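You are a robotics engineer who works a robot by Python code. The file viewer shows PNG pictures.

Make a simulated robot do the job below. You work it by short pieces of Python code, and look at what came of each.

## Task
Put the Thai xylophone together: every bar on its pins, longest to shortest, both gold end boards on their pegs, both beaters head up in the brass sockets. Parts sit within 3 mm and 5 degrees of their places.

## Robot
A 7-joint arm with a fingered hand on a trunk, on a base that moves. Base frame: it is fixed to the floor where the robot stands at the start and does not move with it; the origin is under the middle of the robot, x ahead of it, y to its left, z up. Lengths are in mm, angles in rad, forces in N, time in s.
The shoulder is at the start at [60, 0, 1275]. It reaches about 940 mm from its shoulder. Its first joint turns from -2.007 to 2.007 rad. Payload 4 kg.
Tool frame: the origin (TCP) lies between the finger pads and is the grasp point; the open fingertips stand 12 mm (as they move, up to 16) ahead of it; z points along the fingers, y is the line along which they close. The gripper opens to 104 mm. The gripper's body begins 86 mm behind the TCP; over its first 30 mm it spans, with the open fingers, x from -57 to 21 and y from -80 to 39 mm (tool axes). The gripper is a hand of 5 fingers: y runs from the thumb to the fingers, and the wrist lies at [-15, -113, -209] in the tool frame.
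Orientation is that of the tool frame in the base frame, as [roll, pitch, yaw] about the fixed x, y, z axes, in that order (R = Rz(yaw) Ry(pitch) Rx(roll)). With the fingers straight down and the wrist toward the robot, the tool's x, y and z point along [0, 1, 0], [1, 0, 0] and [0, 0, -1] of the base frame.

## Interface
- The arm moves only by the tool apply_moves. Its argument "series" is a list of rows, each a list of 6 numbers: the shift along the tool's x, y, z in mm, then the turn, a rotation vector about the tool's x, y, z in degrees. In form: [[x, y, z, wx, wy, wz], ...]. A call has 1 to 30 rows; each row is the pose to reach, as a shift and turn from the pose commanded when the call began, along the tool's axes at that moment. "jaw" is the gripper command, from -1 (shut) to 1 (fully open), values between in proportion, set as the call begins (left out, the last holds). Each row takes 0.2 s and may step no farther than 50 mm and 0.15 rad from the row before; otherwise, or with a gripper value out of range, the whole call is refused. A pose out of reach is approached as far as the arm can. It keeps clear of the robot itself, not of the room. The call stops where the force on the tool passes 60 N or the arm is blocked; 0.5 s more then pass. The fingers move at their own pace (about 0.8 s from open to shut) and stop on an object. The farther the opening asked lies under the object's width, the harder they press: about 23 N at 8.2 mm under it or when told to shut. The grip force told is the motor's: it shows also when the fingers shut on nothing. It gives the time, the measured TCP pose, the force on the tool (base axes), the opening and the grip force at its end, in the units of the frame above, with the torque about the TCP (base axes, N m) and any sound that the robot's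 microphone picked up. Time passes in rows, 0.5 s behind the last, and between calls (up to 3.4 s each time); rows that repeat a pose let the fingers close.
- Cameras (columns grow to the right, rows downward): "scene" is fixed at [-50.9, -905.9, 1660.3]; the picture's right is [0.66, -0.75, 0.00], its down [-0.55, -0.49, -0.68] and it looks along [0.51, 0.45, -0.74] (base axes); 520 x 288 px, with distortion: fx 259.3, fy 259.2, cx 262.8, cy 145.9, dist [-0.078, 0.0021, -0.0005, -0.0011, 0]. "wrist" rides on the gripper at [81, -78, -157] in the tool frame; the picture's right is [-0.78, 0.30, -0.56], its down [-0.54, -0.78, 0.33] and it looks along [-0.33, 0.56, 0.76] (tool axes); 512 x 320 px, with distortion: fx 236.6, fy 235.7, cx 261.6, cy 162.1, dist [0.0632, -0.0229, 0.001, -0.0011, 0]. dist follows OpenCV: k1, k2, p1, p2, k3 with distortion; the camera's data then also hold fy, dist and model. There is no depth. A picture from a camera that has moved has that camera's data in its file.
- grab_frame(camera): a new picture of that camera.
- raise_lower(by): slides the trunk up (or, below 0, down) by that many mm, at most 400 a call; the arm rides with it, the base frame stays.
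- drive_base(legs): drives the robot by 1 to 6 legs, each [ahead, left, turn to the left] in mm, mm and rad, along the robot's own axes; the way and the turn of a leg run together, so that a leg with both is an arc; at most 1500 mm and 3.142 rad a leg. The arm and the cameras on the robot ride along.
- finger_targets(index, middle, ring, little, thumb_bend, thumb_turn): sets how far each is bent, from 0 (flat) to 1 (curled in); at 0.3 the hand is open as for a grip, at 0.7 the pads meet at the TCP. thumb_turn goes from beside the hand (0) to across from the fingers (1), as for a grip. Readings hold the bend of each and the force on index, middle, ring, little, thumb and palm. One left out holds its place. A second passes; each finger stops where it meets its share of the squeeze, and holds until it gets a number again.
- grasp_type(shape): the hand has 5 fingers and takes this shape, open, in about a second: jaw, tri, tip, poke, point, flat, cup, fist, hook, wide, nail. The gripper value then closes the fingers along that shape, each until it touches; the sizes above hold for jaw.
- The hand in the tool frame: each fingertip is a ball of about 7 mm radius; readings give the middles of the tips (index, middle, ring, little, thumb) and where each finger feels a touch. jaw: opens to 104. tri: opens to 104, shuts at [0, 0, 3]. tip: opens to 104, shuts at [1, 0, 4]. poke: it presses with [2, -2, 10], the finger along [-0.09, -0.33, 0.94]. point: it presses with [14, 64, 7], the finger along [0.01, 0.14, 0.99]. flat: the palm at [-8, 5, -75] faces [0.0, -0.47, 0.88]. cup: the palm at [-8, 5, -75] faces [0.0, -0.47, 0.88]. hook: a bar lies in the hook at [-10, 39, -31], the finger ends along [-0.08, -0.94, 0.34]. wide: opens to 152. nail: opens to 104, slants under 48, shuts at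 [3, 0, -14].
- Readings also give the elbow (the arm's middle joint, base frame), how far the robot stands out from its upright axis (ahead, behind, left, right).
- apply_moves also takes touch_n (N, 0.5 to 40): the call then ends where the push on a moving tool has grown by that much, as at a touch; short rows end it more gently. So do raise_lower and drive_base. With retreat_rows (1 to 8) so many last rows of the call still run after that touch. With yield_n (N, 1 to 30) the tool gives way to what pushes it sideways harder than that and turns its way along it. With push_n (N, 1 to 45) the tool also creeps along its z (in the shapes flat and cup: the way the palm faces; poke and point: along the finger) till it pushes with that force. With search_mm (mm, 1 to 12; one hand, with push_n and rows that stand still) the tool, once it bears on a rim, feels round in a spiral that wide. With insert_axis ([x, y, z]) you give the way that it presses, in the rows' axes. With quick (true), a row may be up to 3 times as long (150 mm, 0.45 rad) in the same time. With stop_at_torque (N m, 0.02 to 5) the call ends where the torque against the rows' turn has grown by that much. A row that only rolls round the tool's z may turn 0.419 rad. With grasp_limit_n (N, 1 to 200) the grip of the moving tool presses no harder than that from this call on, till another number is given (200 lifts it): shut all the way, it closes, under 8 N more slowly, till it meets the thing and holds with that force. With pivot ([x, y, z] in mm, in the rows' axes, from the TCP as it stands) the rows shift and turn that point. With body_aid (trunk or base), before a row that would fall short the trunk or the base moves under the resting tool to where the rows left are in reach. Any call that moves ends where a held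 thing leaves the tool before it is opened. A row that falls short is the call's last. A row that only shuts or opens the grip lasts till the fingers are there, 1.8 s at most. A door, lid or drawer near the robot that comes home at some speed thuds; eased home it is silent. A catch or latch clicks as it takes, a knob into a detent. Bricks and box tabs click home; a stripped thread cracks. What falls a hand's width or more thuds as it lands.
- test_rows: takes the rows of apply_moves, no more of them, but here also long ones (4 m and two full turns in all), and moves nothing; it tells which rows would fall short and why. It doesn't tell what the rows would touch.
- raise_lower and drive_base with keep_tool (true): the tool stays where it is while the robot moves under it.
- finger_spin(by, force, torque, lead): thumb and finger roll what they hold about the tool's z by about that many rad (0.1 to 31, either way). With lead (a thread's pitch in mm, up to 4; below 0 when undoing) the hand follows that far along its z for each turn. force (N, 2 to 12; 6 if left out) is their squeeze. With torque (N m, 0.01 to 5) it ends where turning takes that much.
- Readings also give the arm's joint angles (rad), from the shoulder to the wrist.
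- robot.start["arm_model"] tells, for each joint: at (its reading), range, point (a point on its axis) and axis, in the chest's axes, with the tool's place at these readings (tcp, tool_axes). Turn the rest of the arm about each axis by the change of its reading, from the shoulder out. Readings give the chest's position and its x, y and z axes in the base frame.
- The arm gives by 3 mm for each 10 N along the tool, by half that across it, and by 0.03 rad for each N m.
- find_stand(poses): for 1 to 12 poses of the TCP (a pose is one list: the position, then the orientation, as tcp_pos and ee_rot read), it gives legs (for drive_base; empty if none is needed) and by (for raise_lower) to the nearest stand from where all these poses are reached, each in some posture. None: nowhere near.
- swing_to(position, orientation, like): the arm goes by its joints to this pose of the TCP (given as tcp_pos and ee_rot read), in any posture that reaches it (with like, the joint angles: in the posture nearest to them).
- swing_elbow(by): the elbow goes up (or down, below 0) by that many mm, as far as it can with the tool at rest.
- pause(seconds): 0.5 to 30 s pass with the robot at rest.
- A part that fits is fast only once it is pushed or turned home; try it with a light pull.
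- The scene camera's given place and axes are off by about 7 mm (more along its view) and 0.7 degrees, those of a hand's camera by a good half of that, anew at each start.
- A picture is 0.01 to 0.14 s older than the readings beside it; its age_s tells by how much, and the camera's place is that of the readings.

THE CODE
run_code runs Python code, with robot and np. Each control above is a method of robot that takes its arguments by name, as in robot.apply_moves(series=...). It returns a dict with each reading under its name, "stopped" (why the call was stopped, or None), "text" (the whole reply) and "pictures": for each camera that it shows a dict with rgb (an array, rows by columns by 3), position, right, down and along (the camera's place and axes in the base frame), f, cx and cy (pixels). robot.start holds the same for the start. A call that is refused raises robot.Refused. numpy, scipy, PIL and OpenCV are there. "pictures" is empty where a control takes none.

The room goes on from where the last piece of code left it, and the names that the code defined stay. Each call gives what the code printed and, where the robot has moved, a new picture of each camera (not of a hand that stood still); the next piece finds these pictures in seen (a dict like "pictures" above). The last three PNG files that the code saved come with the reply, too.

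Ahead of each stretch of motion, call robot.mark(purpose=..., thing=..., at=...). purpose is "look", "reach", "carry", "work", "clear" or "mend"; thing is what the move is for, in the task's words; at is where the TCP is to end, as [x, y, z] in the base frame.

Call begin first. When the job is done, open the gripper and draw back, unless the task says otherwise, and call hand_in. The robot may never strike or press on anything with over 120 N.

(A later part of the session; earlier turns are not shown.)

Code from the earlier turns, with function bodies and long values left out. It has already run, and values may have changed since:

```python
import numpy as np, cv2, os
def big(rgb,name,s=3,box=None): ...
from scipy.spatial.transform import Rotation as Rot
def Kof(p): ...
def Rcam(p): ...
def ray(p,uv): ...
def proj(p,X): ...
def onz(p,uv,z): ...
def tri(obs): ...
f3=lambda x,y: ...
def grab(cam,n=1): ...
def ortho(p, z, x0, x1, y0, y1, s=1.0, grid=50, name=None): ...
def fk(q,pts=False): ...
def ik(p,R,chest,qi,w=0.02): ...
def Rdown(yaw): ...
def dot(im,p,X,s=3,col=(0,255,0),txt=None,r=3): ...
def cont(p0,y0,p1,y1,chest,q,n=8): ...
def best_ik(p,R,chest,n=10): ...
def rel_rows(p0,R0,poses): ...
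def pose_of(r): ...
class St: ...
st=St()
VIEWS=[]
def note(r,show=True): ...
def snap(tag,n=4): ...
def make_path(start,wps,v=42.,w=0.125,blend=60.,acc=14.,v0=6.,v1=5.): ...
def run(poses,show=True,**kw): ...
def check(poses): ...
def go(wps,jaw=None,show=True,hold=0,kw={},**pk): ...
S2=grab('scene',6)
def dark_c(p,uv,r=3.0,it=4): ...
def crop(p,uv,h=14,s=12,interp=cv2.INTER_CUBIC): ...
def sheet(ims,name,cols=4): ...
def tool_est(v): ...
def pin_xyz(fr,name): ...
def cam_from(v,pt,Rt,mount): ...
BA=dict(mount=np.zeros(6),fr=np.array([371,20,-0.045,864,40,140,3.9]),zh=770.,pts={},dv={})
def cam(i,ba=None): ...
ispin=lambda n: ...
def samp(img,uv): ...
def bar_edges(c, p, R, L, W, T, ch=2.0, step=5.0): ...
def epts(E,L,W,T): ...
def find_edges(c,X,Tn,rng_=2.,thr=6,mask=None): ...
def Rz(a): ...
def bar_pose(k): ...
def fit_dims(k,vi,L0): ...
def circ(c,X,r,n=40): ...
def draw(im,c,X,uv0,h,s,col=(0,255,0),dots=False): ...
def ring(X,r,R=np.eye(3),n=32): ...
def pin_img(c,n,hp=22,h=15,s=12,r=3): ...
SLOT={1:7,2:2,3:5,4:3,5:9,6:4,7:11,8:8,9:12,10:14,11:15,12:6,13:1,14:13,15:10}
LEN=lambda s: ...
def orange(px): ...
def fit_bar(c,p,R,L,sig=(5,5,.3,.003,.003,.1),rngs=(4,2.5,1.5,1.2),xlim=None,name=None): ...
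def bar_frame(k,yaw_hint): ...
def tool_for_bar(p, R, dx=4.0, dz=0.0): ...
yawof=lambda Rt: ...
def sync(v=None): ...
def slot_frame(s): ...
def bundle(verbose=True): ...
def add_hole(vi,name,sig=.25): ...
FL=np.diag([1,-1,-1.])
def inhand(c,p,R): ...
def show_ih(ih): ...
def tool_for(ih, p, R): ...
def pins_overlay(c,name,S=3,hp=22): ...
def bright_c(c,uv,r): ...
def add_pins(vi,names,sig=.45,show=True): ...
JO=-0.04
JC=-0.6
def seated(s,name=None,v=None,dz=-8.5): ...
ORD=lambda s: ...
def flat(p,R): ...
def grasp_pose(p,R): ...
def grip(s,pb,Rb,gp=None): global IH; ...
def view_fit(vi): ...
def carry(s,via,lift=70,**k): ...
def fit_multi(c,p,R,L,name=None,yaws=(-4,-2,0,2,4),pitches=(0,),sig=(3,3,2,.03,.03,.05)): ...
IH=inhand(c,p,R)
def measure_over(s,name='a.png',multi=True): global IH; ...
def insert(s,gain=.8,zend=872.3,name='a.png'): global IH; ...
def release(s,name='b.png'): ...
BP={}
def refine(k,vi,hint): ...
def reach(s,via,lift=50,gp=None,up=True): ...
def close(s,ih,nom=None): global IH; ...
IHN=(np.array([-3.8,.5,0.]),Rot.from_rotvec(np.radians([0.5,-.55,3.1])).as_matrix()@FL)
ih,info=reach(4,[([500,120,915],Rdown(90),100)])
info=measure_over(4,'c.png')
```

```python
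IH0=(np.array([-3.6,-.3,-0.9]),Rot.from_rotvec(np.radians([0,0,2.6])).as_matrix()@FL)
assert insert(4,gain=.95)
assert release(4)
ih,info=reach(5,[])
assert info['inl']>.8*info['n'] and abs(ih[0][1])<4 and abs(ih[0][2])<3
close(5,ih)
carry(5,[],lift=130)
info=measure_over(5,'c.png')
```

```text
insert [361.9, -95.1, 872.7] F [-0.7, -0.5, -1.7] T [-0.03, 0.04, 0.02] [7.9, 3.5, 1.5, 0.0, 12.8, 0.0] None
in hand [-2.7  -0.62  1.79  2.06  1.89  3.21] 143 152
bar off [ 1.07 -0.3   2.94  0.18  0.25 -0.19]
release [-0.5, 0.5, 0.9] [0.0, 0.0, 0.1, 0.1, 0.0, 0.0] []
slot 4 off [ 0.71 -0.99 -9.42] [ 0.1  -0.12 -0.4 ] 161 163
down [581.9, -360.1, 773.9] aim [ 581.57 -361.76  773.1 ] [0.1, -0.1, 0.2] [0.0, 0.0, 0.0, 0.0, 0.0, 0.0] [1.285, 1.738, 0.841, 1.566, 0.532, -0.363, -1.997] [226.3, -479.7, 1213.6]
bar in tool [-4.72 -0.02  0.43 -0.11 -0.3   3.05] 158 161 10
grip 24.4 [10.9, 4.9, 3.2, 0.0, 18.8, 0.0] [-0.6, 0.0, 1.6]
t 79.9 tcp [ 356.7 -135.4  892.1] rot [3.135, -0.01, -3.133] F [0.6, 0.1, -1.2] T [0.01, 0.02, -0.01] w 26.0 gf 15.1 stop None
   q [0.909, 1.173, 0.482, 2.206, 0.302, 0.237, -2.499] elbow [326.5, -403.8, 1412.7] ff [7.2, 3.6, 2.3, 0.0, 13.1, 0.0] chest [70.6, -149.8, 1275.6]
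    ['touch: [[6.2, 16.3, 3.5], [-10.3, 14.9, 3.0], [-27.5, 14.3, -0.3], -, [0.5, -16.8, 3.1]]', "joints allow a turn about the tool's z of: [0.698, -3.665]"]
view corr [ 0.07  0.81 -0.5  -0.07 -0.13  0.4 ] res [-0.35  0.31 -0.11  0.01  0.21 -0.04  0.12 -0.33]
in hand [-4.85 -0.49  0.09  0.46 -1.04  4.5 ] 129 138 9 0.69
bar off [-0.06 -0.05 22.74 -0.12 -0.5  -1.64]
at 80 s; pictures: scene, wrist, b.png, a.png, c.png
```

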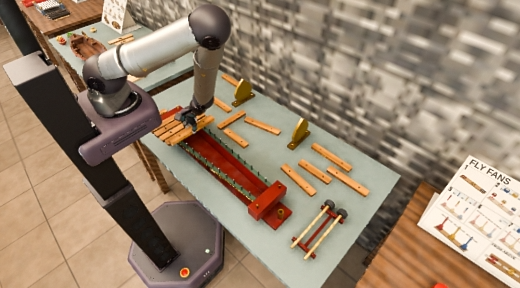

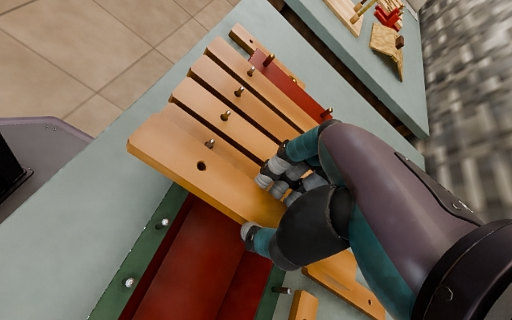

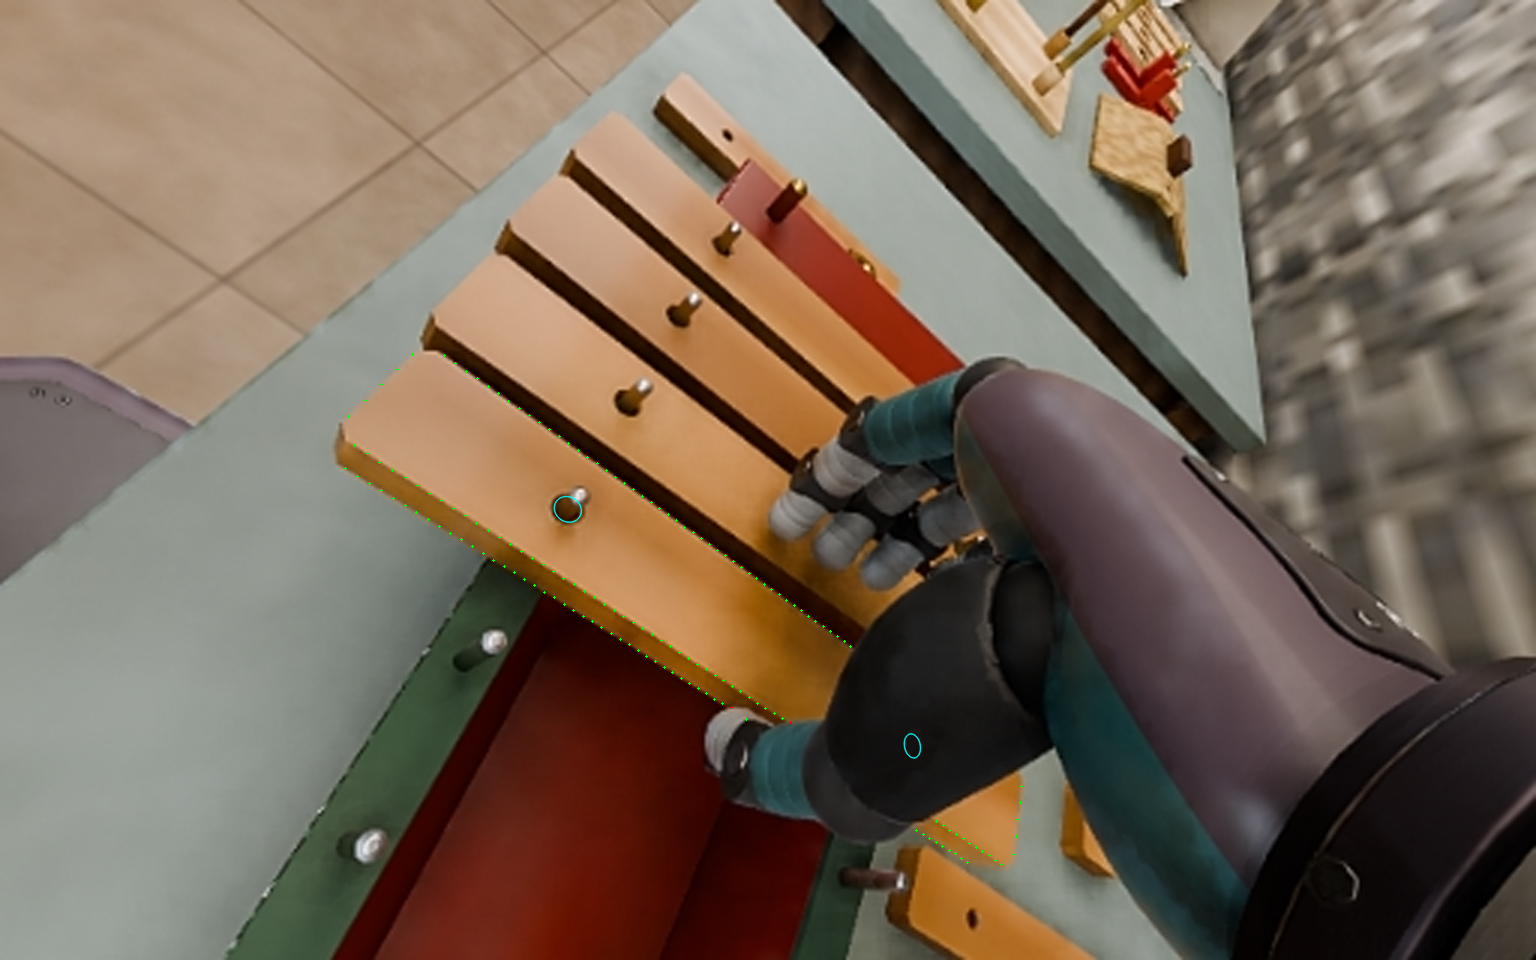

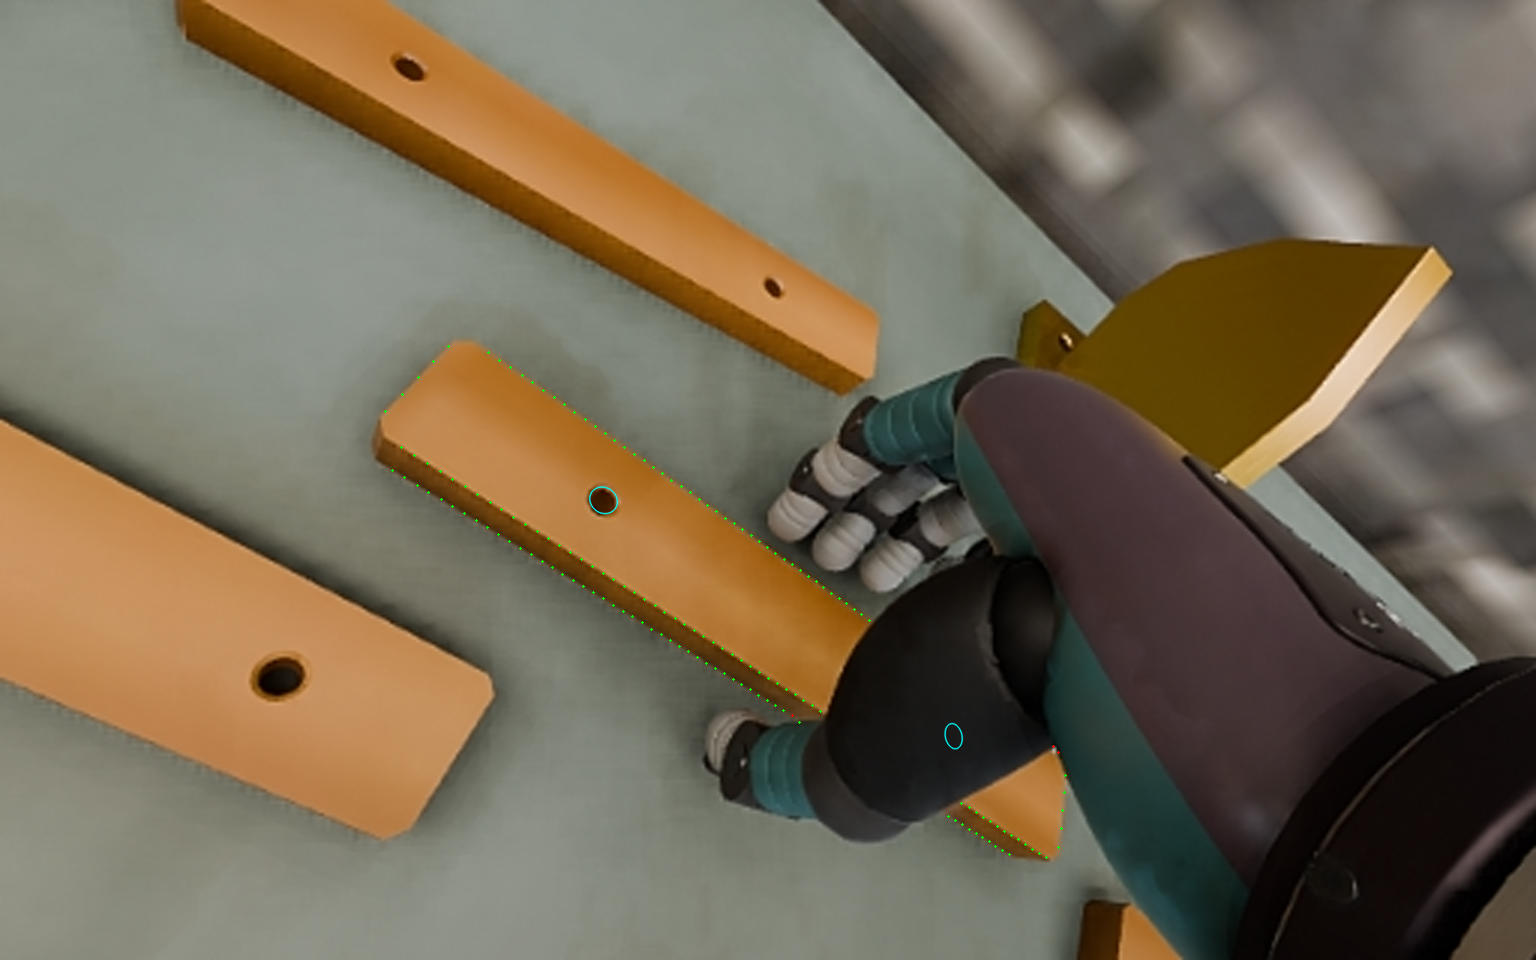

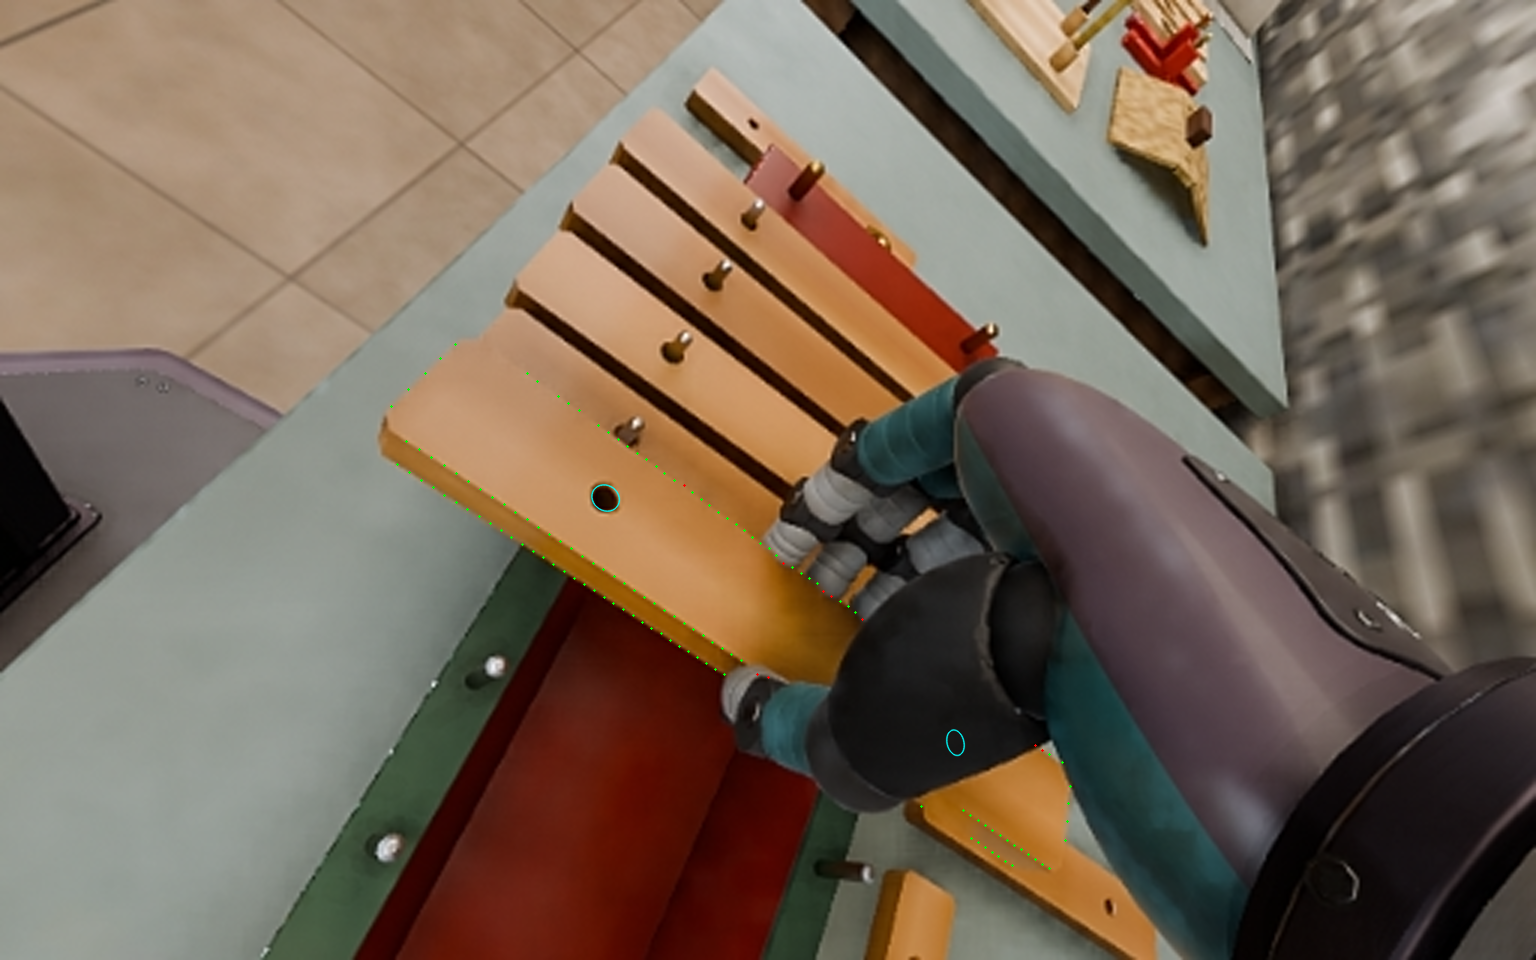

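```python
IHN=(np.array([-3.8,0,0.]),Rot.from_rotvec(np.radians([0.6,-.55,3.5])).as_matrix()@FL)
assert insert(5,gain=.95)
assert release(5)
ih,info=reach(6,[([560,30,900],Rdown(20),80)])
assert info['inl']>.8*info['n'] and abs(ih[0][1])<4 and abs(ih[0][2])<3
close(6,ih)
carry(6,[([530,0,920],Rdown(20),80)],lift=100)
info=measure_over(6,'c.png')
```

```text
insert [356.2, -134.6, 872.8] F [-1.0, 0.2, -1.0] T [-0.02, 0.02, -0.05] [7.6, 3.4, 2.6, 0.1, 13.5, 0.0] None
in hand [-4.86 -0.45  0.92 -0.15 -0.78  4.02] 124 143
bar off [-0.78  0.01  3.4   0.93  0.25  0.49]
release [0.5, 0.7, 0.1] [0.1, 0.0, 0.1, 0.0, 0.0, 0.1] []
slot 5 off [-0.2  -0.48 -9.49] [-0.08 -0.22  0.27] 147 154
down [653.9, 52.5, 773.3] aim [654.26  51.92 773.1 ] [0.1, 0.6, 0.1] [0.0, 0.1, 0.0, 0.1, 0.0, 0.0] [0.333, 1.96, 1.133, 1.391, 0.485, -1.004, -1.525] [436.7, -254.5, 1144.4]
bar in tool [-3.4  -0.66 -0.67 -0.3  -0.13  3.15] 154 157 10
grip 23.6 [10.6, 3.9, 2.2, 0.0, 16.6, 0.0] [1.0, 0.4, 0.5]
t 90.9 tcp [619.6  37.5 884.8] rot [3.14, 0.004, 1.66] F [0.2, 0.1, 0.1] T [0.03, 0.03, 0.02] w 18.5 gf 0.1 stop stopped in row 7: the held thing left the tool; the commanded pose is now the measured one
   q [0.489, 1.77, 1.192, 1.756, 0.599, -1.127, -1.614] elbow [433.6, -315.0, 1208.7] ff [0.1, 0.1, 0.0, 0.0, 0.0, 0.0] chest [72.3, -148.4, 1275.8]
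    ["joints allow a turn about the tool's z of: [3.491, -0.873]", 'heard: thud', 'stopped in row 7: the held thing left the tool; the commanded pose is now the measured one']
Traceback (most recent call last):
  File "code30", line 8, in <module>
    carry(6,[([530,0,920],Rdown(20),80)],lift=100)
    ~~~~~^^^^^^^^^^^^^^^^^^^^^^^^^^^^^^^^^^^^^^^^^
  File "code23", line 32, in carry
    assert not r['stopped']
           ^^^^^^^^^^^^^^^^
AssertionError
at 91 s; pictures: scene, wrist, b.png, a.png
```

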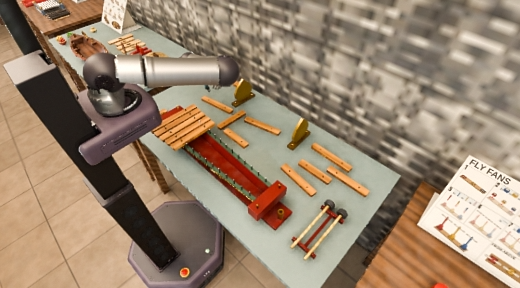

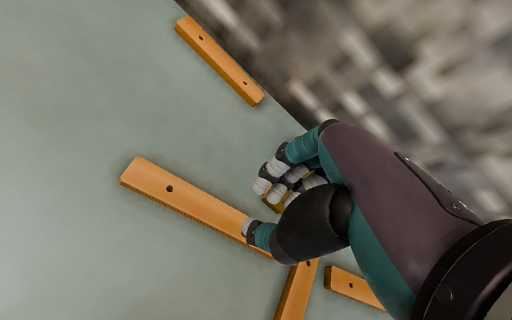

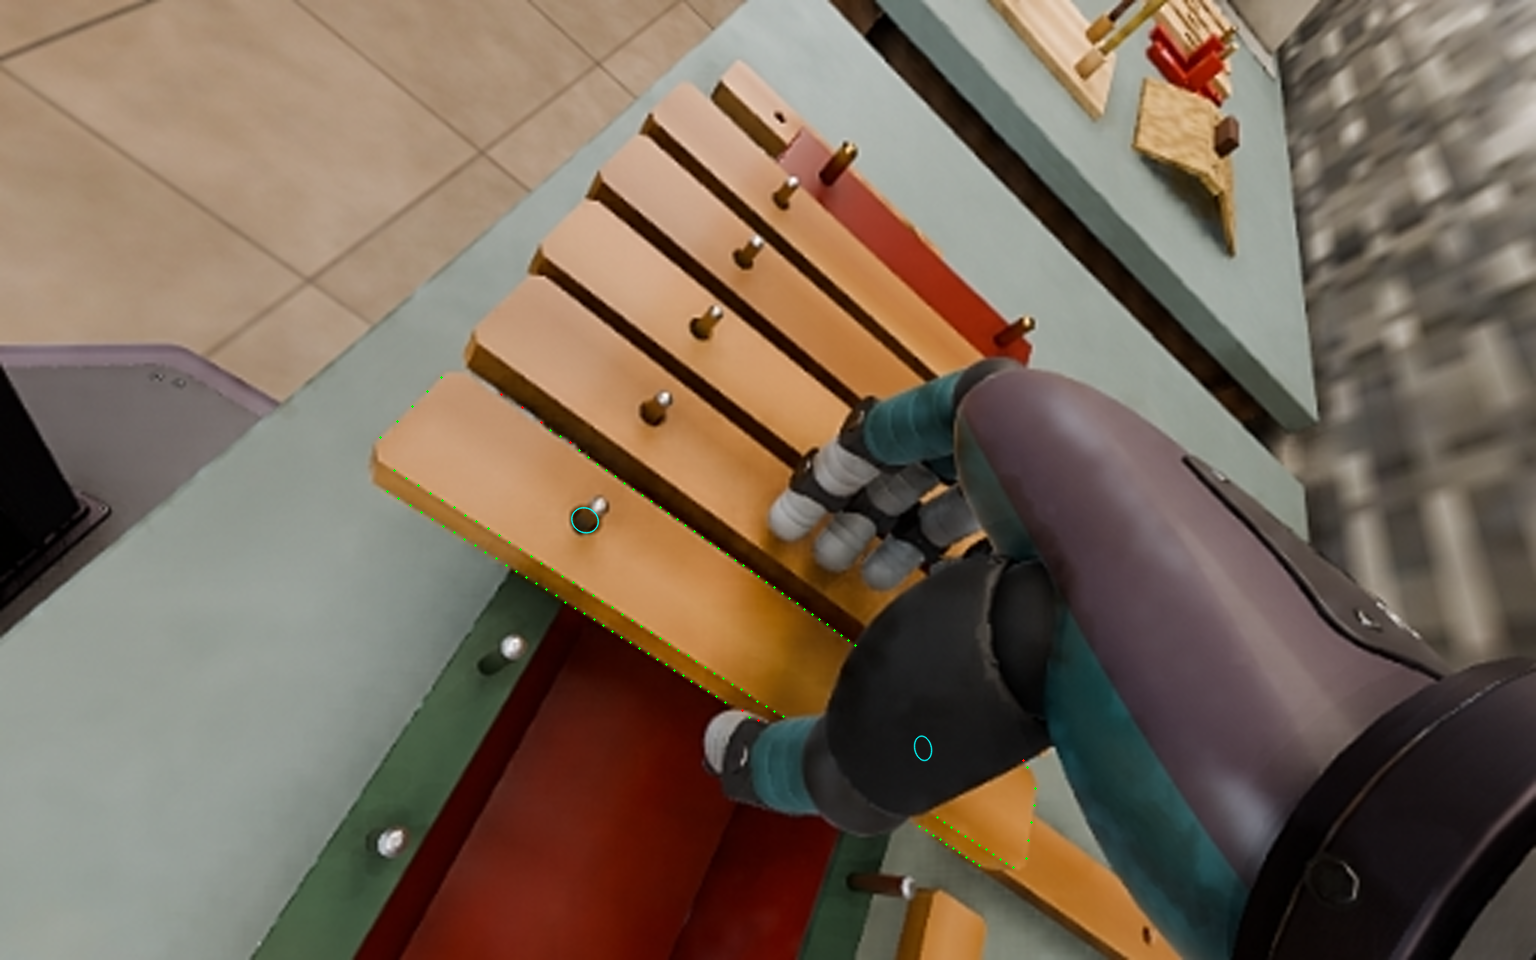

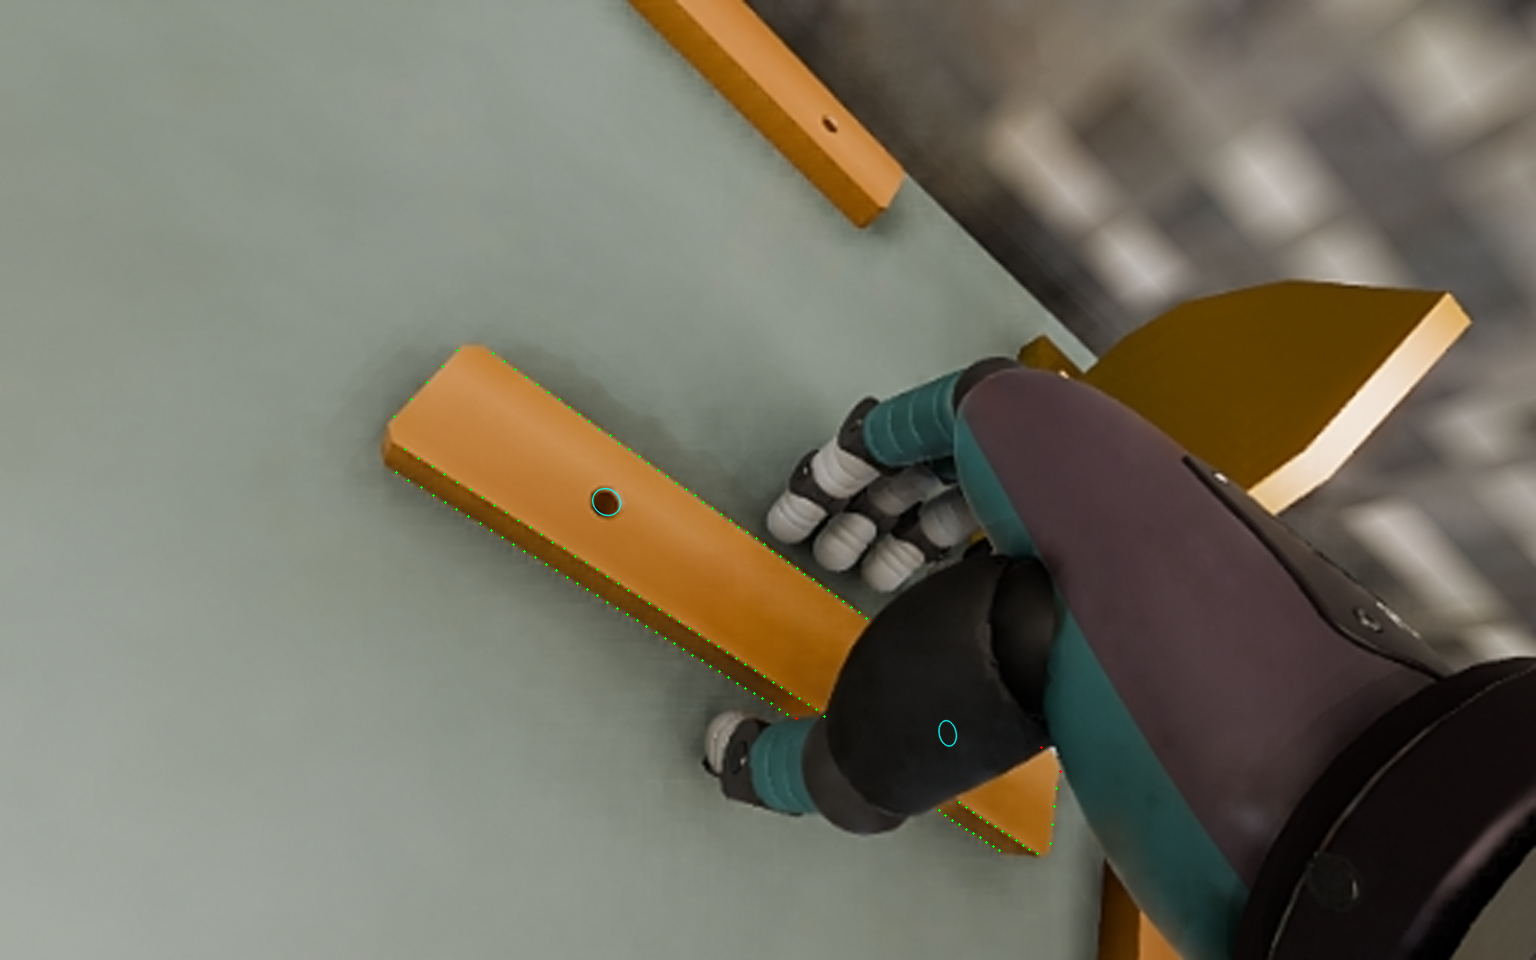

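```python
for l in st.log:
    if l['grip_width']<40: print(l['time'],l['tcp_pos'][2],'w',l['grip_width'],'gf',l['gripper_force'],l['bend'],l['finger forces'][:5],'\n     tips',l['fingertips'],'\n     ',[x for x in l['text'].split('\n') if x.startswith('touch')])
ims=[]
for v in VIEWS:
    if v['tag'].startswith('grip'):
        c=cam(v['id']); s=int(v['tag'][4:]); pt,Rt=c['tool']
        p,R,info=fit_multi(c,pt+Rt@IHN[0],Rt@IHN[1],LEN(s),yaws=(-2,0,2,4)); print(v['tag'],show_ih(inhand(c,p,R)),info['inl'],info['n'])
        ims.append(crop(c,(268,205),50,5))
sheet(ims,'a.png',3)
v=snap('dropped'); big(v['rgb'],'b.png',3)
```

```text
18.4 771.4 w 29.2 gf 23.0 [0.6, 0.6, 0.61, 0.63, 0.58, 1.0] [6.2, 2.0, 2.0, 0.1, 10.0] 
     tips [[5.8, 19.2, 3.8], [-10.6, 19.5, 3.9], [-27.8, 19.0, 1.4], [-42.9, 19.1, -11.9], [-0.4, -22.4, 3.2]] 
      ['touch: [[6.9, 17.9, 6.8], [-10.8, 13.6, 4.3], [-27.0, 14.3, 0.5], -, [1.7, -19.0, 4.2]]']
22.8 890.2 w 24.8 gf 11.5 [0.6, 0.61, 0.61, 0.65, 0.59, 1.0] [5.6, 3.6, 1.9, 0.1, 11.2] 
     tips [[5.7, 19.5, 4.3], [-11.3, 19.5, 4.1], [-28.2, 19.0, 0.1], [-42.6, 17.2, -13.0], [-0.7, -22.1, 3.5]] 
      ['touch: [[5.6, 15.3, 2.9], [-10.8, 14.5, 4.3], [-27.6, 14.6, 0.9], -, [-0.8, -17.1, 3.0]]']
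25.1 858.7 w 25.2 gf 12.3 [0.6, 0.61, 0.61, 0.65, 0.59, 1.0] [5.4, 3.5, 1.6, 0.0, 10.9] 
     tips [[5.3, 18.7, 4.1], [-11.3, 19.5, 4.1], [-28.2, 19.0, 0.1], [-42.6, 17.2, -13.0], [-0.4, -22.3, 2.5]] 
      ['touch: [[6.2, 14.9, 3.6], [-10.8, 14.2, 4.6], [-28.0, 13.5, 0.3], -, [-1.0, -16.9, 2.7]]']
34.1 773.5 w 27.4 gf 22.5 [0.59, 0.6, 0.61, 0.62, 0.6, 1.0] [11.4, 5.4, 2.8, 0.0, 19.8] 
     tips [[6.0, 22.2, 3.4], [-11.6, 21.4, 2.7], [-27.3, 19.9, 0.1], [-42.8, 19.6, -11.8], [1.7, -20.1, 3.1]] 
      ['touch: [[7.7, 17.3, 4.5], [-10.7, 15.9, 2.8], [-26.7, 15.1, 0.0], -, [1.2, -14.9, 2.6]]']
38.7 890.1 w 26.6 gf 17.4 [0.6, 0.6, 0.6, 0.62, 0.6, 1.0] [7.4, 4.4, 2.2, 0.1, 14.4] 
     tips [[6.2, 20.7, 4.2], [-10.1, 21.2, 3.9], [-28.1, 20.2, 0.3], [-43.0, 19.0, -11.0], [-0.8, -20.6, 3.2]] 
      ['touch: [[5.8, 17.2, 4.9], [-10.1, 16.1, 4.0], [-27.1, 15.8, 0.2], -, [-1.0, -16.1, 3.0]]']
40.0 888.1 w 26.6 gf 17.8 [0.6, 0.6, 0.6, 0.62, 0.6, 1.0] [7.6, 4.3, 2.1, 0.1, 14.3] 
     tips [[6.2, 20.7, 4.2], [-10.1, 21.2, 3.9], [-28.1, 20.2, 0.3], [-43.0, 19.0, -11.0], [-0.8, -20.6, 3.2]] 
      ['touch: [[6.0, 16.2, 3.2], [-10.3, 16.4, 4.4], [-26.4, 15.3, 0.0], -, [-1.0, -15.8, 2.9]]']
41.4 873.5 w 26.5 gf 16.7 [0.59, 0.6, 0.6, 0.62, 0.6, 1.0] [8.1, 4.3, 1.9, 0.0, 14.2] 
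     tips [[6.2, 20.7, 4.2], [-10.1, 21.2, 3.9], [-28.1, 20.2, 0.3], [-43.0, 19.0, -11.0], [0.0, -20.4, 3.5]] 
      ['touch: [[5.9, 17.7, 3.4], [-9.9, 16.2, 4.3], [-26.8, 14.6, -0.2], -, [0.0, -15.3, 2.7]]']
48.4 772.0 w 28.4 gf 22.7 [0.59, 0.6, 0.61, 0.62, 0.59, 1.0] [11.6, 4.9, 2.9, 0.0, 19.7] 
     tips [[4.6, 22.4, 4.5], [-10.9, 20.7, 2.8], [-26.7, 20.0, -0.4], [-42.1, 19.7, -12.2], [1.5, -20.3, 2.1]] 
      ['touch: [[7.4, 17.9, 3.8], [-10.0, 16.4, 2.9], [-27.5, 15.2, 0.4], -, [1.1, -14.9, 2.1]]']
53.0 892.7 w 28.2 gf 20.4 [0.59, 0.6, 0.61, 0.62, 0.59, 1.0] [8.7, 4.3, 3.1, 0.0, 16.3] 
     tips [[5.5, 20.9, 3.6], [-9.8, 22.0, 2.6], [-26.7, 20.0, -0.4], [-41.6, 19.3, -12.2], [0.2, -20.7, 2.0]] 
      ['touch: [[6.7, 16.2, 4.4], [-10.8, 16.1, 3.0], [-26.8, 15.2, -0.4], -, [-0.1, -14.5, 2.3]]']
54.4 873.6 w 28.2 gf 20.4 [0.59, 0.6, 0.61, 0.62, 0.59, 1.0] [8.7, 4.3, 3.1, 0.0, 16.3] 
     tips [[5.5, 20.9, 3.6], [-9.8, 22.0, 2.6], [-26.7, 20.0, -0.4], [-41.6, 19.3, -12.2], [0.2, -20.7, 2.0]] 
      ['touch: [[6.2, 17.3, 3.7], [-10.2, 15.9, 2.5], [-27.0, 15.0, 0.0], -, [-0.4, -14.6, 2.2]]']
61.8 774.1 w 25.6 gf 19.4 [0.6, 0.61, 0.62, 0.65, 0.58, 1.0] [12.1, 5.2, 3.0, 0.1, 20.5] 
     tips [[5.8, 19.7, 4.3], [-11.1, 20.2, 4.3], [-28.2, 18.5, 0.1], [-42.1, 16.4, -12.2], [1.0, -20.5, 2.1]] 
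      ['touch: [[5.8, 16.1, 3.3], [-10.5, 15.3, 3.3], [-27.1, 13.8, 1.4], -, [0.7, -16.0, 1.9]]']
66.5 893.5 w 26.3 gf 15.5 [0.6, 0.6, 0.61, 0.65, 0.58, 1.0] [7.8, 3.4, 1.4, 0.0, 12.8] 
     tips [[5.8, 19.7, 4.3], [-11.1, 20.2, 4.3], [-27.0, 18.4, 0.7], [-42.1, 16.4, -12.2], [0.0, -21.8, 1.9]] 
      ['touch: [[5.0, 15.9, 3.8], [-10.6, 15.7, 3.6], [-27.6, 14.4, 3.4], -, [0.0, -16.3, 1.2]]']
67.9 872.7 w 26.3 gf 15.2 [0.6, 0.6, 0.61, 0.65, 0.58, 1.0] [7.9, 3.5, 1.5, 0.0, 12.8] 
     tips [[5.8, 19.7, 4.3], [-11.1, 20.2, 4.3], [-27.0, 18.4, 0.7], [-42.1, 16.4, -12.2], [0.0, -21.8, 1.9]] 
      ['touch: [[6.2, 15.8, 4.4], [-11.3, 14.9, 3.3], [-26.8, 13.7, 2.9], -, [-0.4, -16.9, 2.4]]']
75.5 774.0 w 24.4 gf 14.1 [0.59, 0.6, 0.62, 0.64, 0.6, 1.0] [10.9, 4.9, 3.2, 0.0, 18.8] 
     tips [[5.3, 20.6, 4.1], [-11.1, 19.8, 4.5], [-28.2, 18.1, 0.4], [-41.8, 16.8, -11.9], [2.8, -19.4, 2.4]] 
      ['touch: [[6.1, 17.3, 3.7], [-11.5, 14.5, 4.7], [-26.8, 12.4, 0.7], -, [0.7, -15.9, 2.8]]']
79.9 892.1 w 26.0 gf 15.1 [0.59, 0.6, 0.61, 0.64, 0.59, 1.0] [7.2, 3.6, 2.3, 0.0, 13.1] 
     tips [[4.9, 21.4, 4.2], [-12.0, 20.5, 2.6], [-27.4, 18.8, -0.2], [-41.8, 16.8, -11.9], [0.0, -21.0, 3.0]] 
      ['touch: [[6.2, 16.3, 3.5], [-10.3, 14.9, 3.0], [-27.5, 14.3, -0.3], -, [0.5, -16.8, 3.1]]']
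81.5 872.8 w 24.7 gf 12.0 [0.59, 0.6, 0.61, 0.64, 0.6, 1.0] [7.6, 3.4, 2.6, 0.1, 13.5] 
     tips [[6.7, 19.6, 4.0], [-12.0, 20.5, 2.6], [-27.4, 18.8, -0.2], [-41.8, 16.8, -11.9], [0.0, -21.0, 3.0]] 
      ['touch: [[6.2, 16.3, 4.8], [-10.6, 14.6, 3.5], [-26.8, 13.1, 0.0], -, [-1.2, -15.3, 2.6]]']
89.2 773.4 w 23.6 gf 12.8 [0.59, 0.61, 0.62, 0.65, 0.59, 1.0] [10.6, 3.9, 2.2, 0.0, 16.6] 
     tips [[7.0, 19.7, 4.8], [-11.7, 19.7, 3.9], [-27.2, 17.5, -0.2], [-42.6, 15.7, -13.0], [1.3, -22.6, 3.1]] 
      ['touch: [[7.5, 16.1, 6.0], [-11.5, 13.5, 4.5], [-27.6, 13.0, 0.3], -, [0.9, -16.3, 3.5]]']
90.9 884.8 w 18.5 gf 0.1 [0.62, 0.62, 0.62, 0.62, 0.63, 1.0] [0.1, 0.1, 0.0, 0.0, 0.0] 
     tips [[5.8, 17.3, 4.0], [-10.9, 18.2, 4.4], [-27.2, 17.5, -0.2], [-44.2, 19.6, -11.7], [0.3, -17.4, 2.7]] 
      []
grip1 [-3.68 -1.37 -1.63  0.3  -0.02  1.86] 168 175
grip2 [-2.66  0.69 -0.59  0.71 -0.45  4.93] 162 172
grip3 [-2.28  1.11 -0.54  1.02 -0.21  5.49] 156 168
grip4 [-1.95 -0.51  0.93  0.23 -0.28  4.92] 152 159
grip5 [-3.88 -0.08  0.35  0.37 -0.22  6.99] 148 156
grip6 [-2.5  -0.94 -0.76  0.3  -0.13  5.69] 143 150
at 91 s; pictures: a.png, b.png
```

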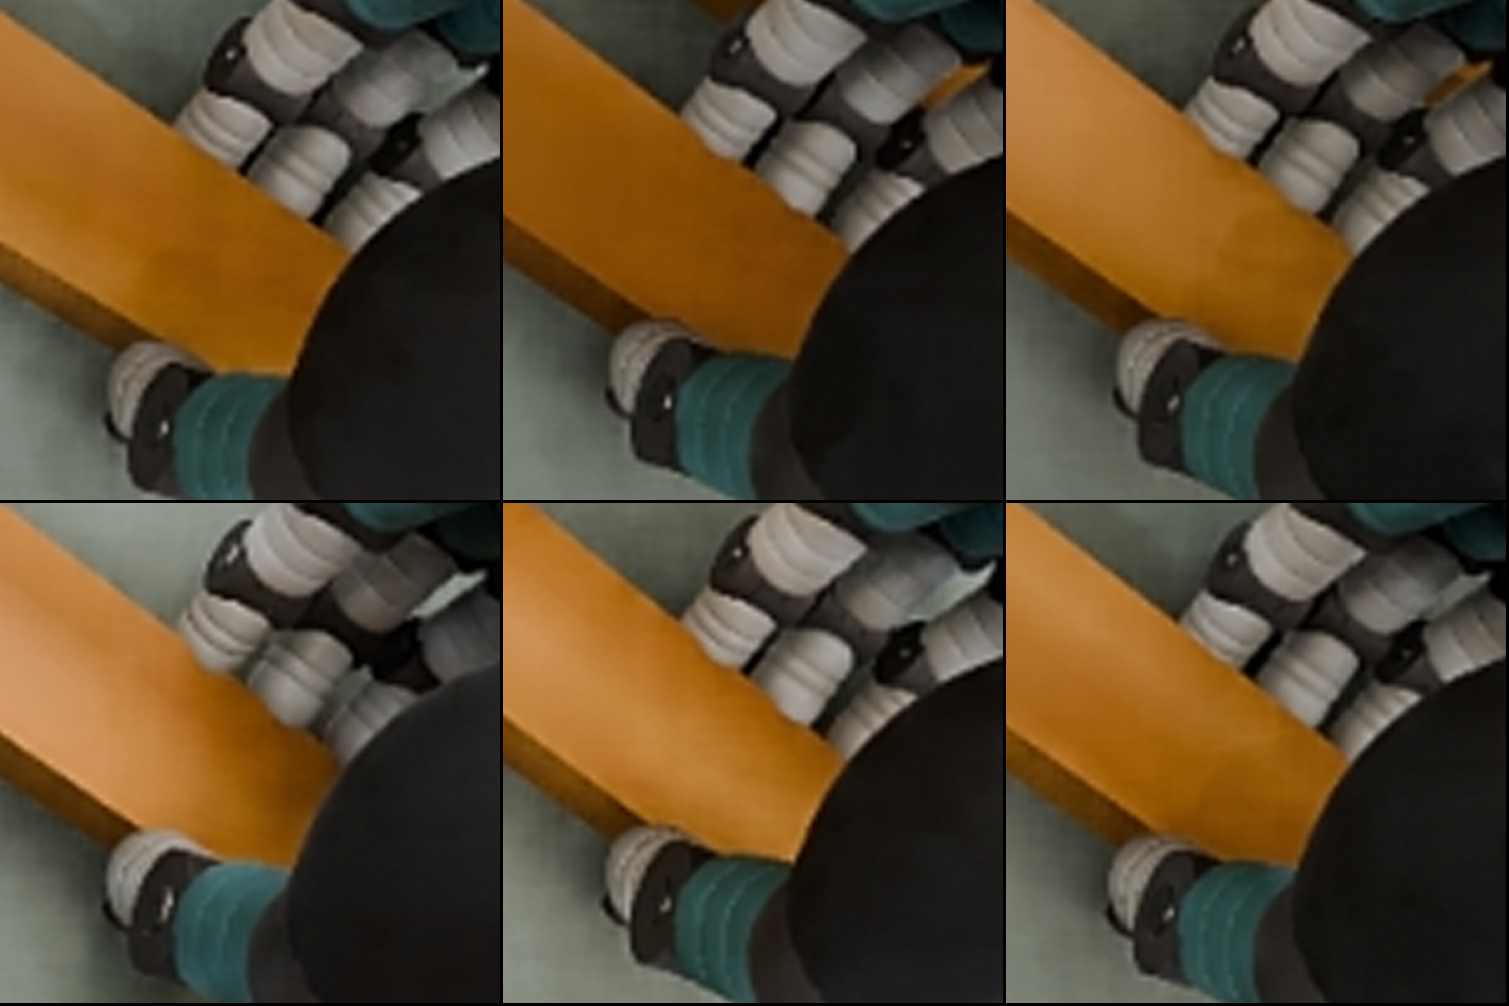

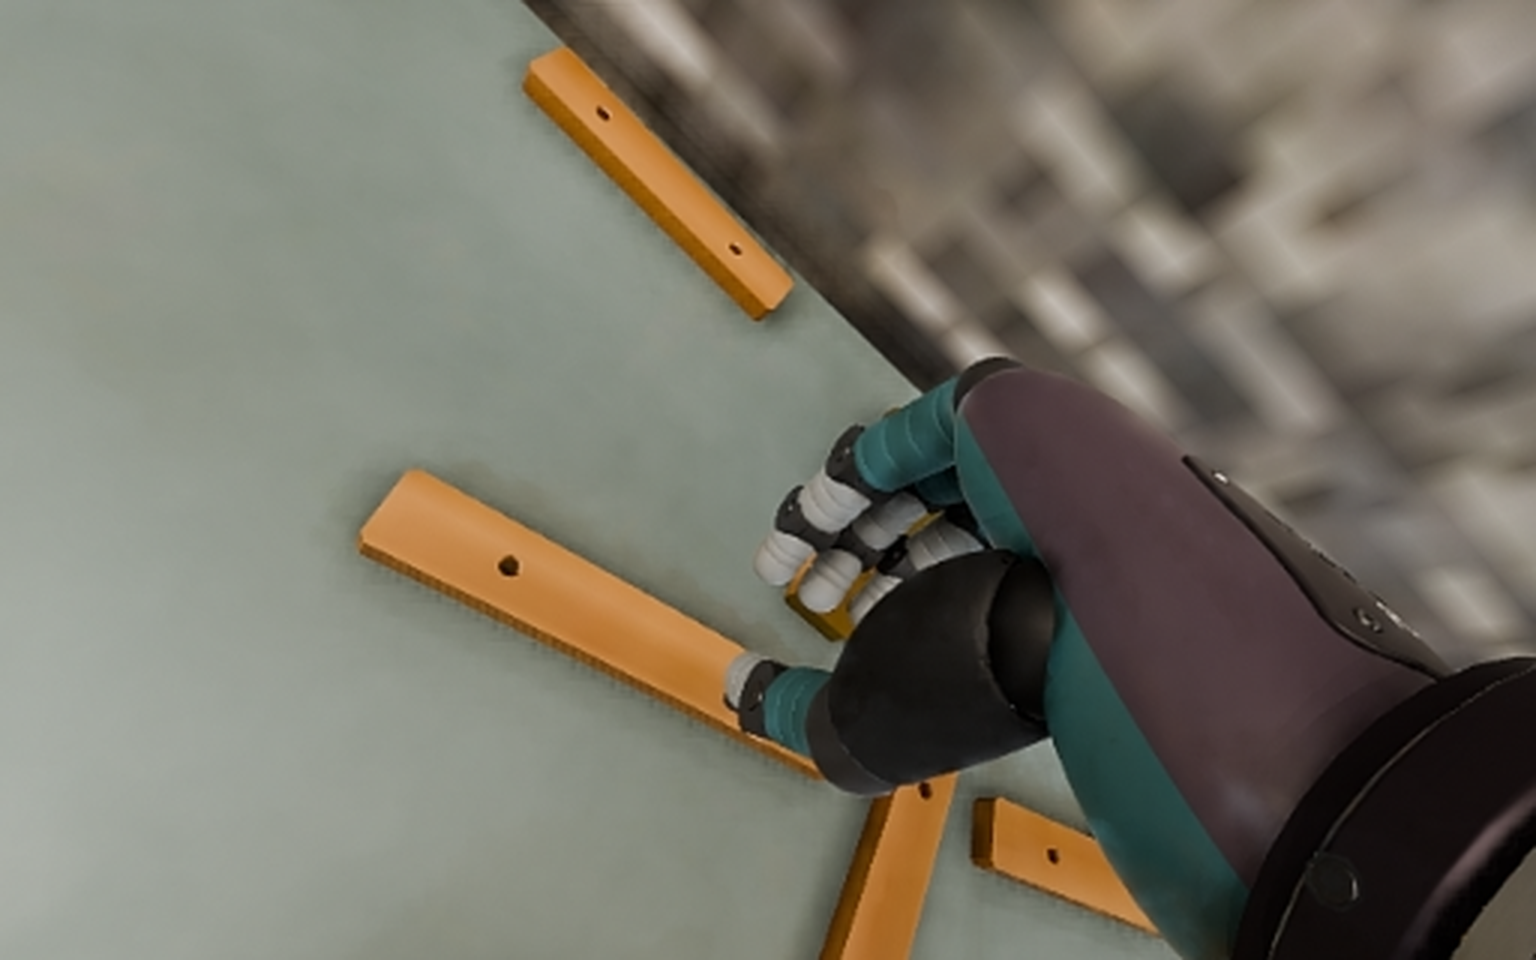

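```python
c=cam(VIEWS[-1]['id'])
h=onz(c,dark_c(c,f3(508,565),5),773.7)[0]; e=onz(c,np.array([f3(362,533),f3(408,471)]),774).mean(0)
d=(e-h)/np.linalg.norm(e-h); print(h,e,np.linalg.norm(e-h))
best=None
for a in (-4,-2,0,2,4):
    R=Rz(np.arctan2(d[1],d[0])+np.radians(a)); p=h-R[:,0]*.28*LEN(6); p[2]=774
    o=fit_bar(c,p,R,LEN(6),sig=(5,5,1,.02,.02,.1),rngs=(3,2,1.5,1.2))
    if best is None or o[2]['inl']>best[2]['inl']: best=o
p,R,info=fit_bar(c,best[0],best[1],LEN(6),sig=(5,5,2,.05,.05,.1),rngs=(1.5,1.2),name='a.png'); print(p,np.degrees(Rot.from_matrix(R).as_euler('xyz')),info)
BP[4]=flat(p,R); print('right end',p-R[:,0]*LEN(6)/2)
for k,s in((6,12),(8,8),(1,13)):
    o=fit_bar(c,*BP[k],LEN(s),sig=(5,5,.3,.003,.003,.05),rngs=(2.5,1.5,1.2)); print(k,o[2])
S3=grab('scene',6); sheet([ortho(S2,774,480,900,-330,300,1.2),ortho(S3,774,480,900,-330,300,1.2)],'b.png',2)
```

```text
[630.46  96.25 773.7 ] [626.33 142.35 774.  ] 46.29057245641559
[637.53  36.31 772.83] [-0.23  0.25 95.67] {'n': 183, 'inl': 183, 'med': 0.064, 'dx': array([ 0.02, -0.04, -0.12, -0.02,  0.02, -0.  ]), 'ends': 5}
right end [648.14 -70.66 773.3 ]
6 {'n': 72, 'inl': 70, 'med': 0.057, 'dx': array([ 0.  ,  0.56,  0.07,  0.05,  0.01, -0.08]), 'ends': 0}
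8 {'n': 87, 'inl': 85, 'med': 0.069, 'dx': array([-0.65,  0.96,  0.06,  0.01, -0.03, -0.13]), 'ends': 10}
1 {'n': 159, 'inl': 143, 'med': 0.064, 'dx': array([-0.98,  0.78, -0.67, -0.86,  0.02, -0.01]), 'ends': 10}
at 91 s; pictures: a.png, b.png
```

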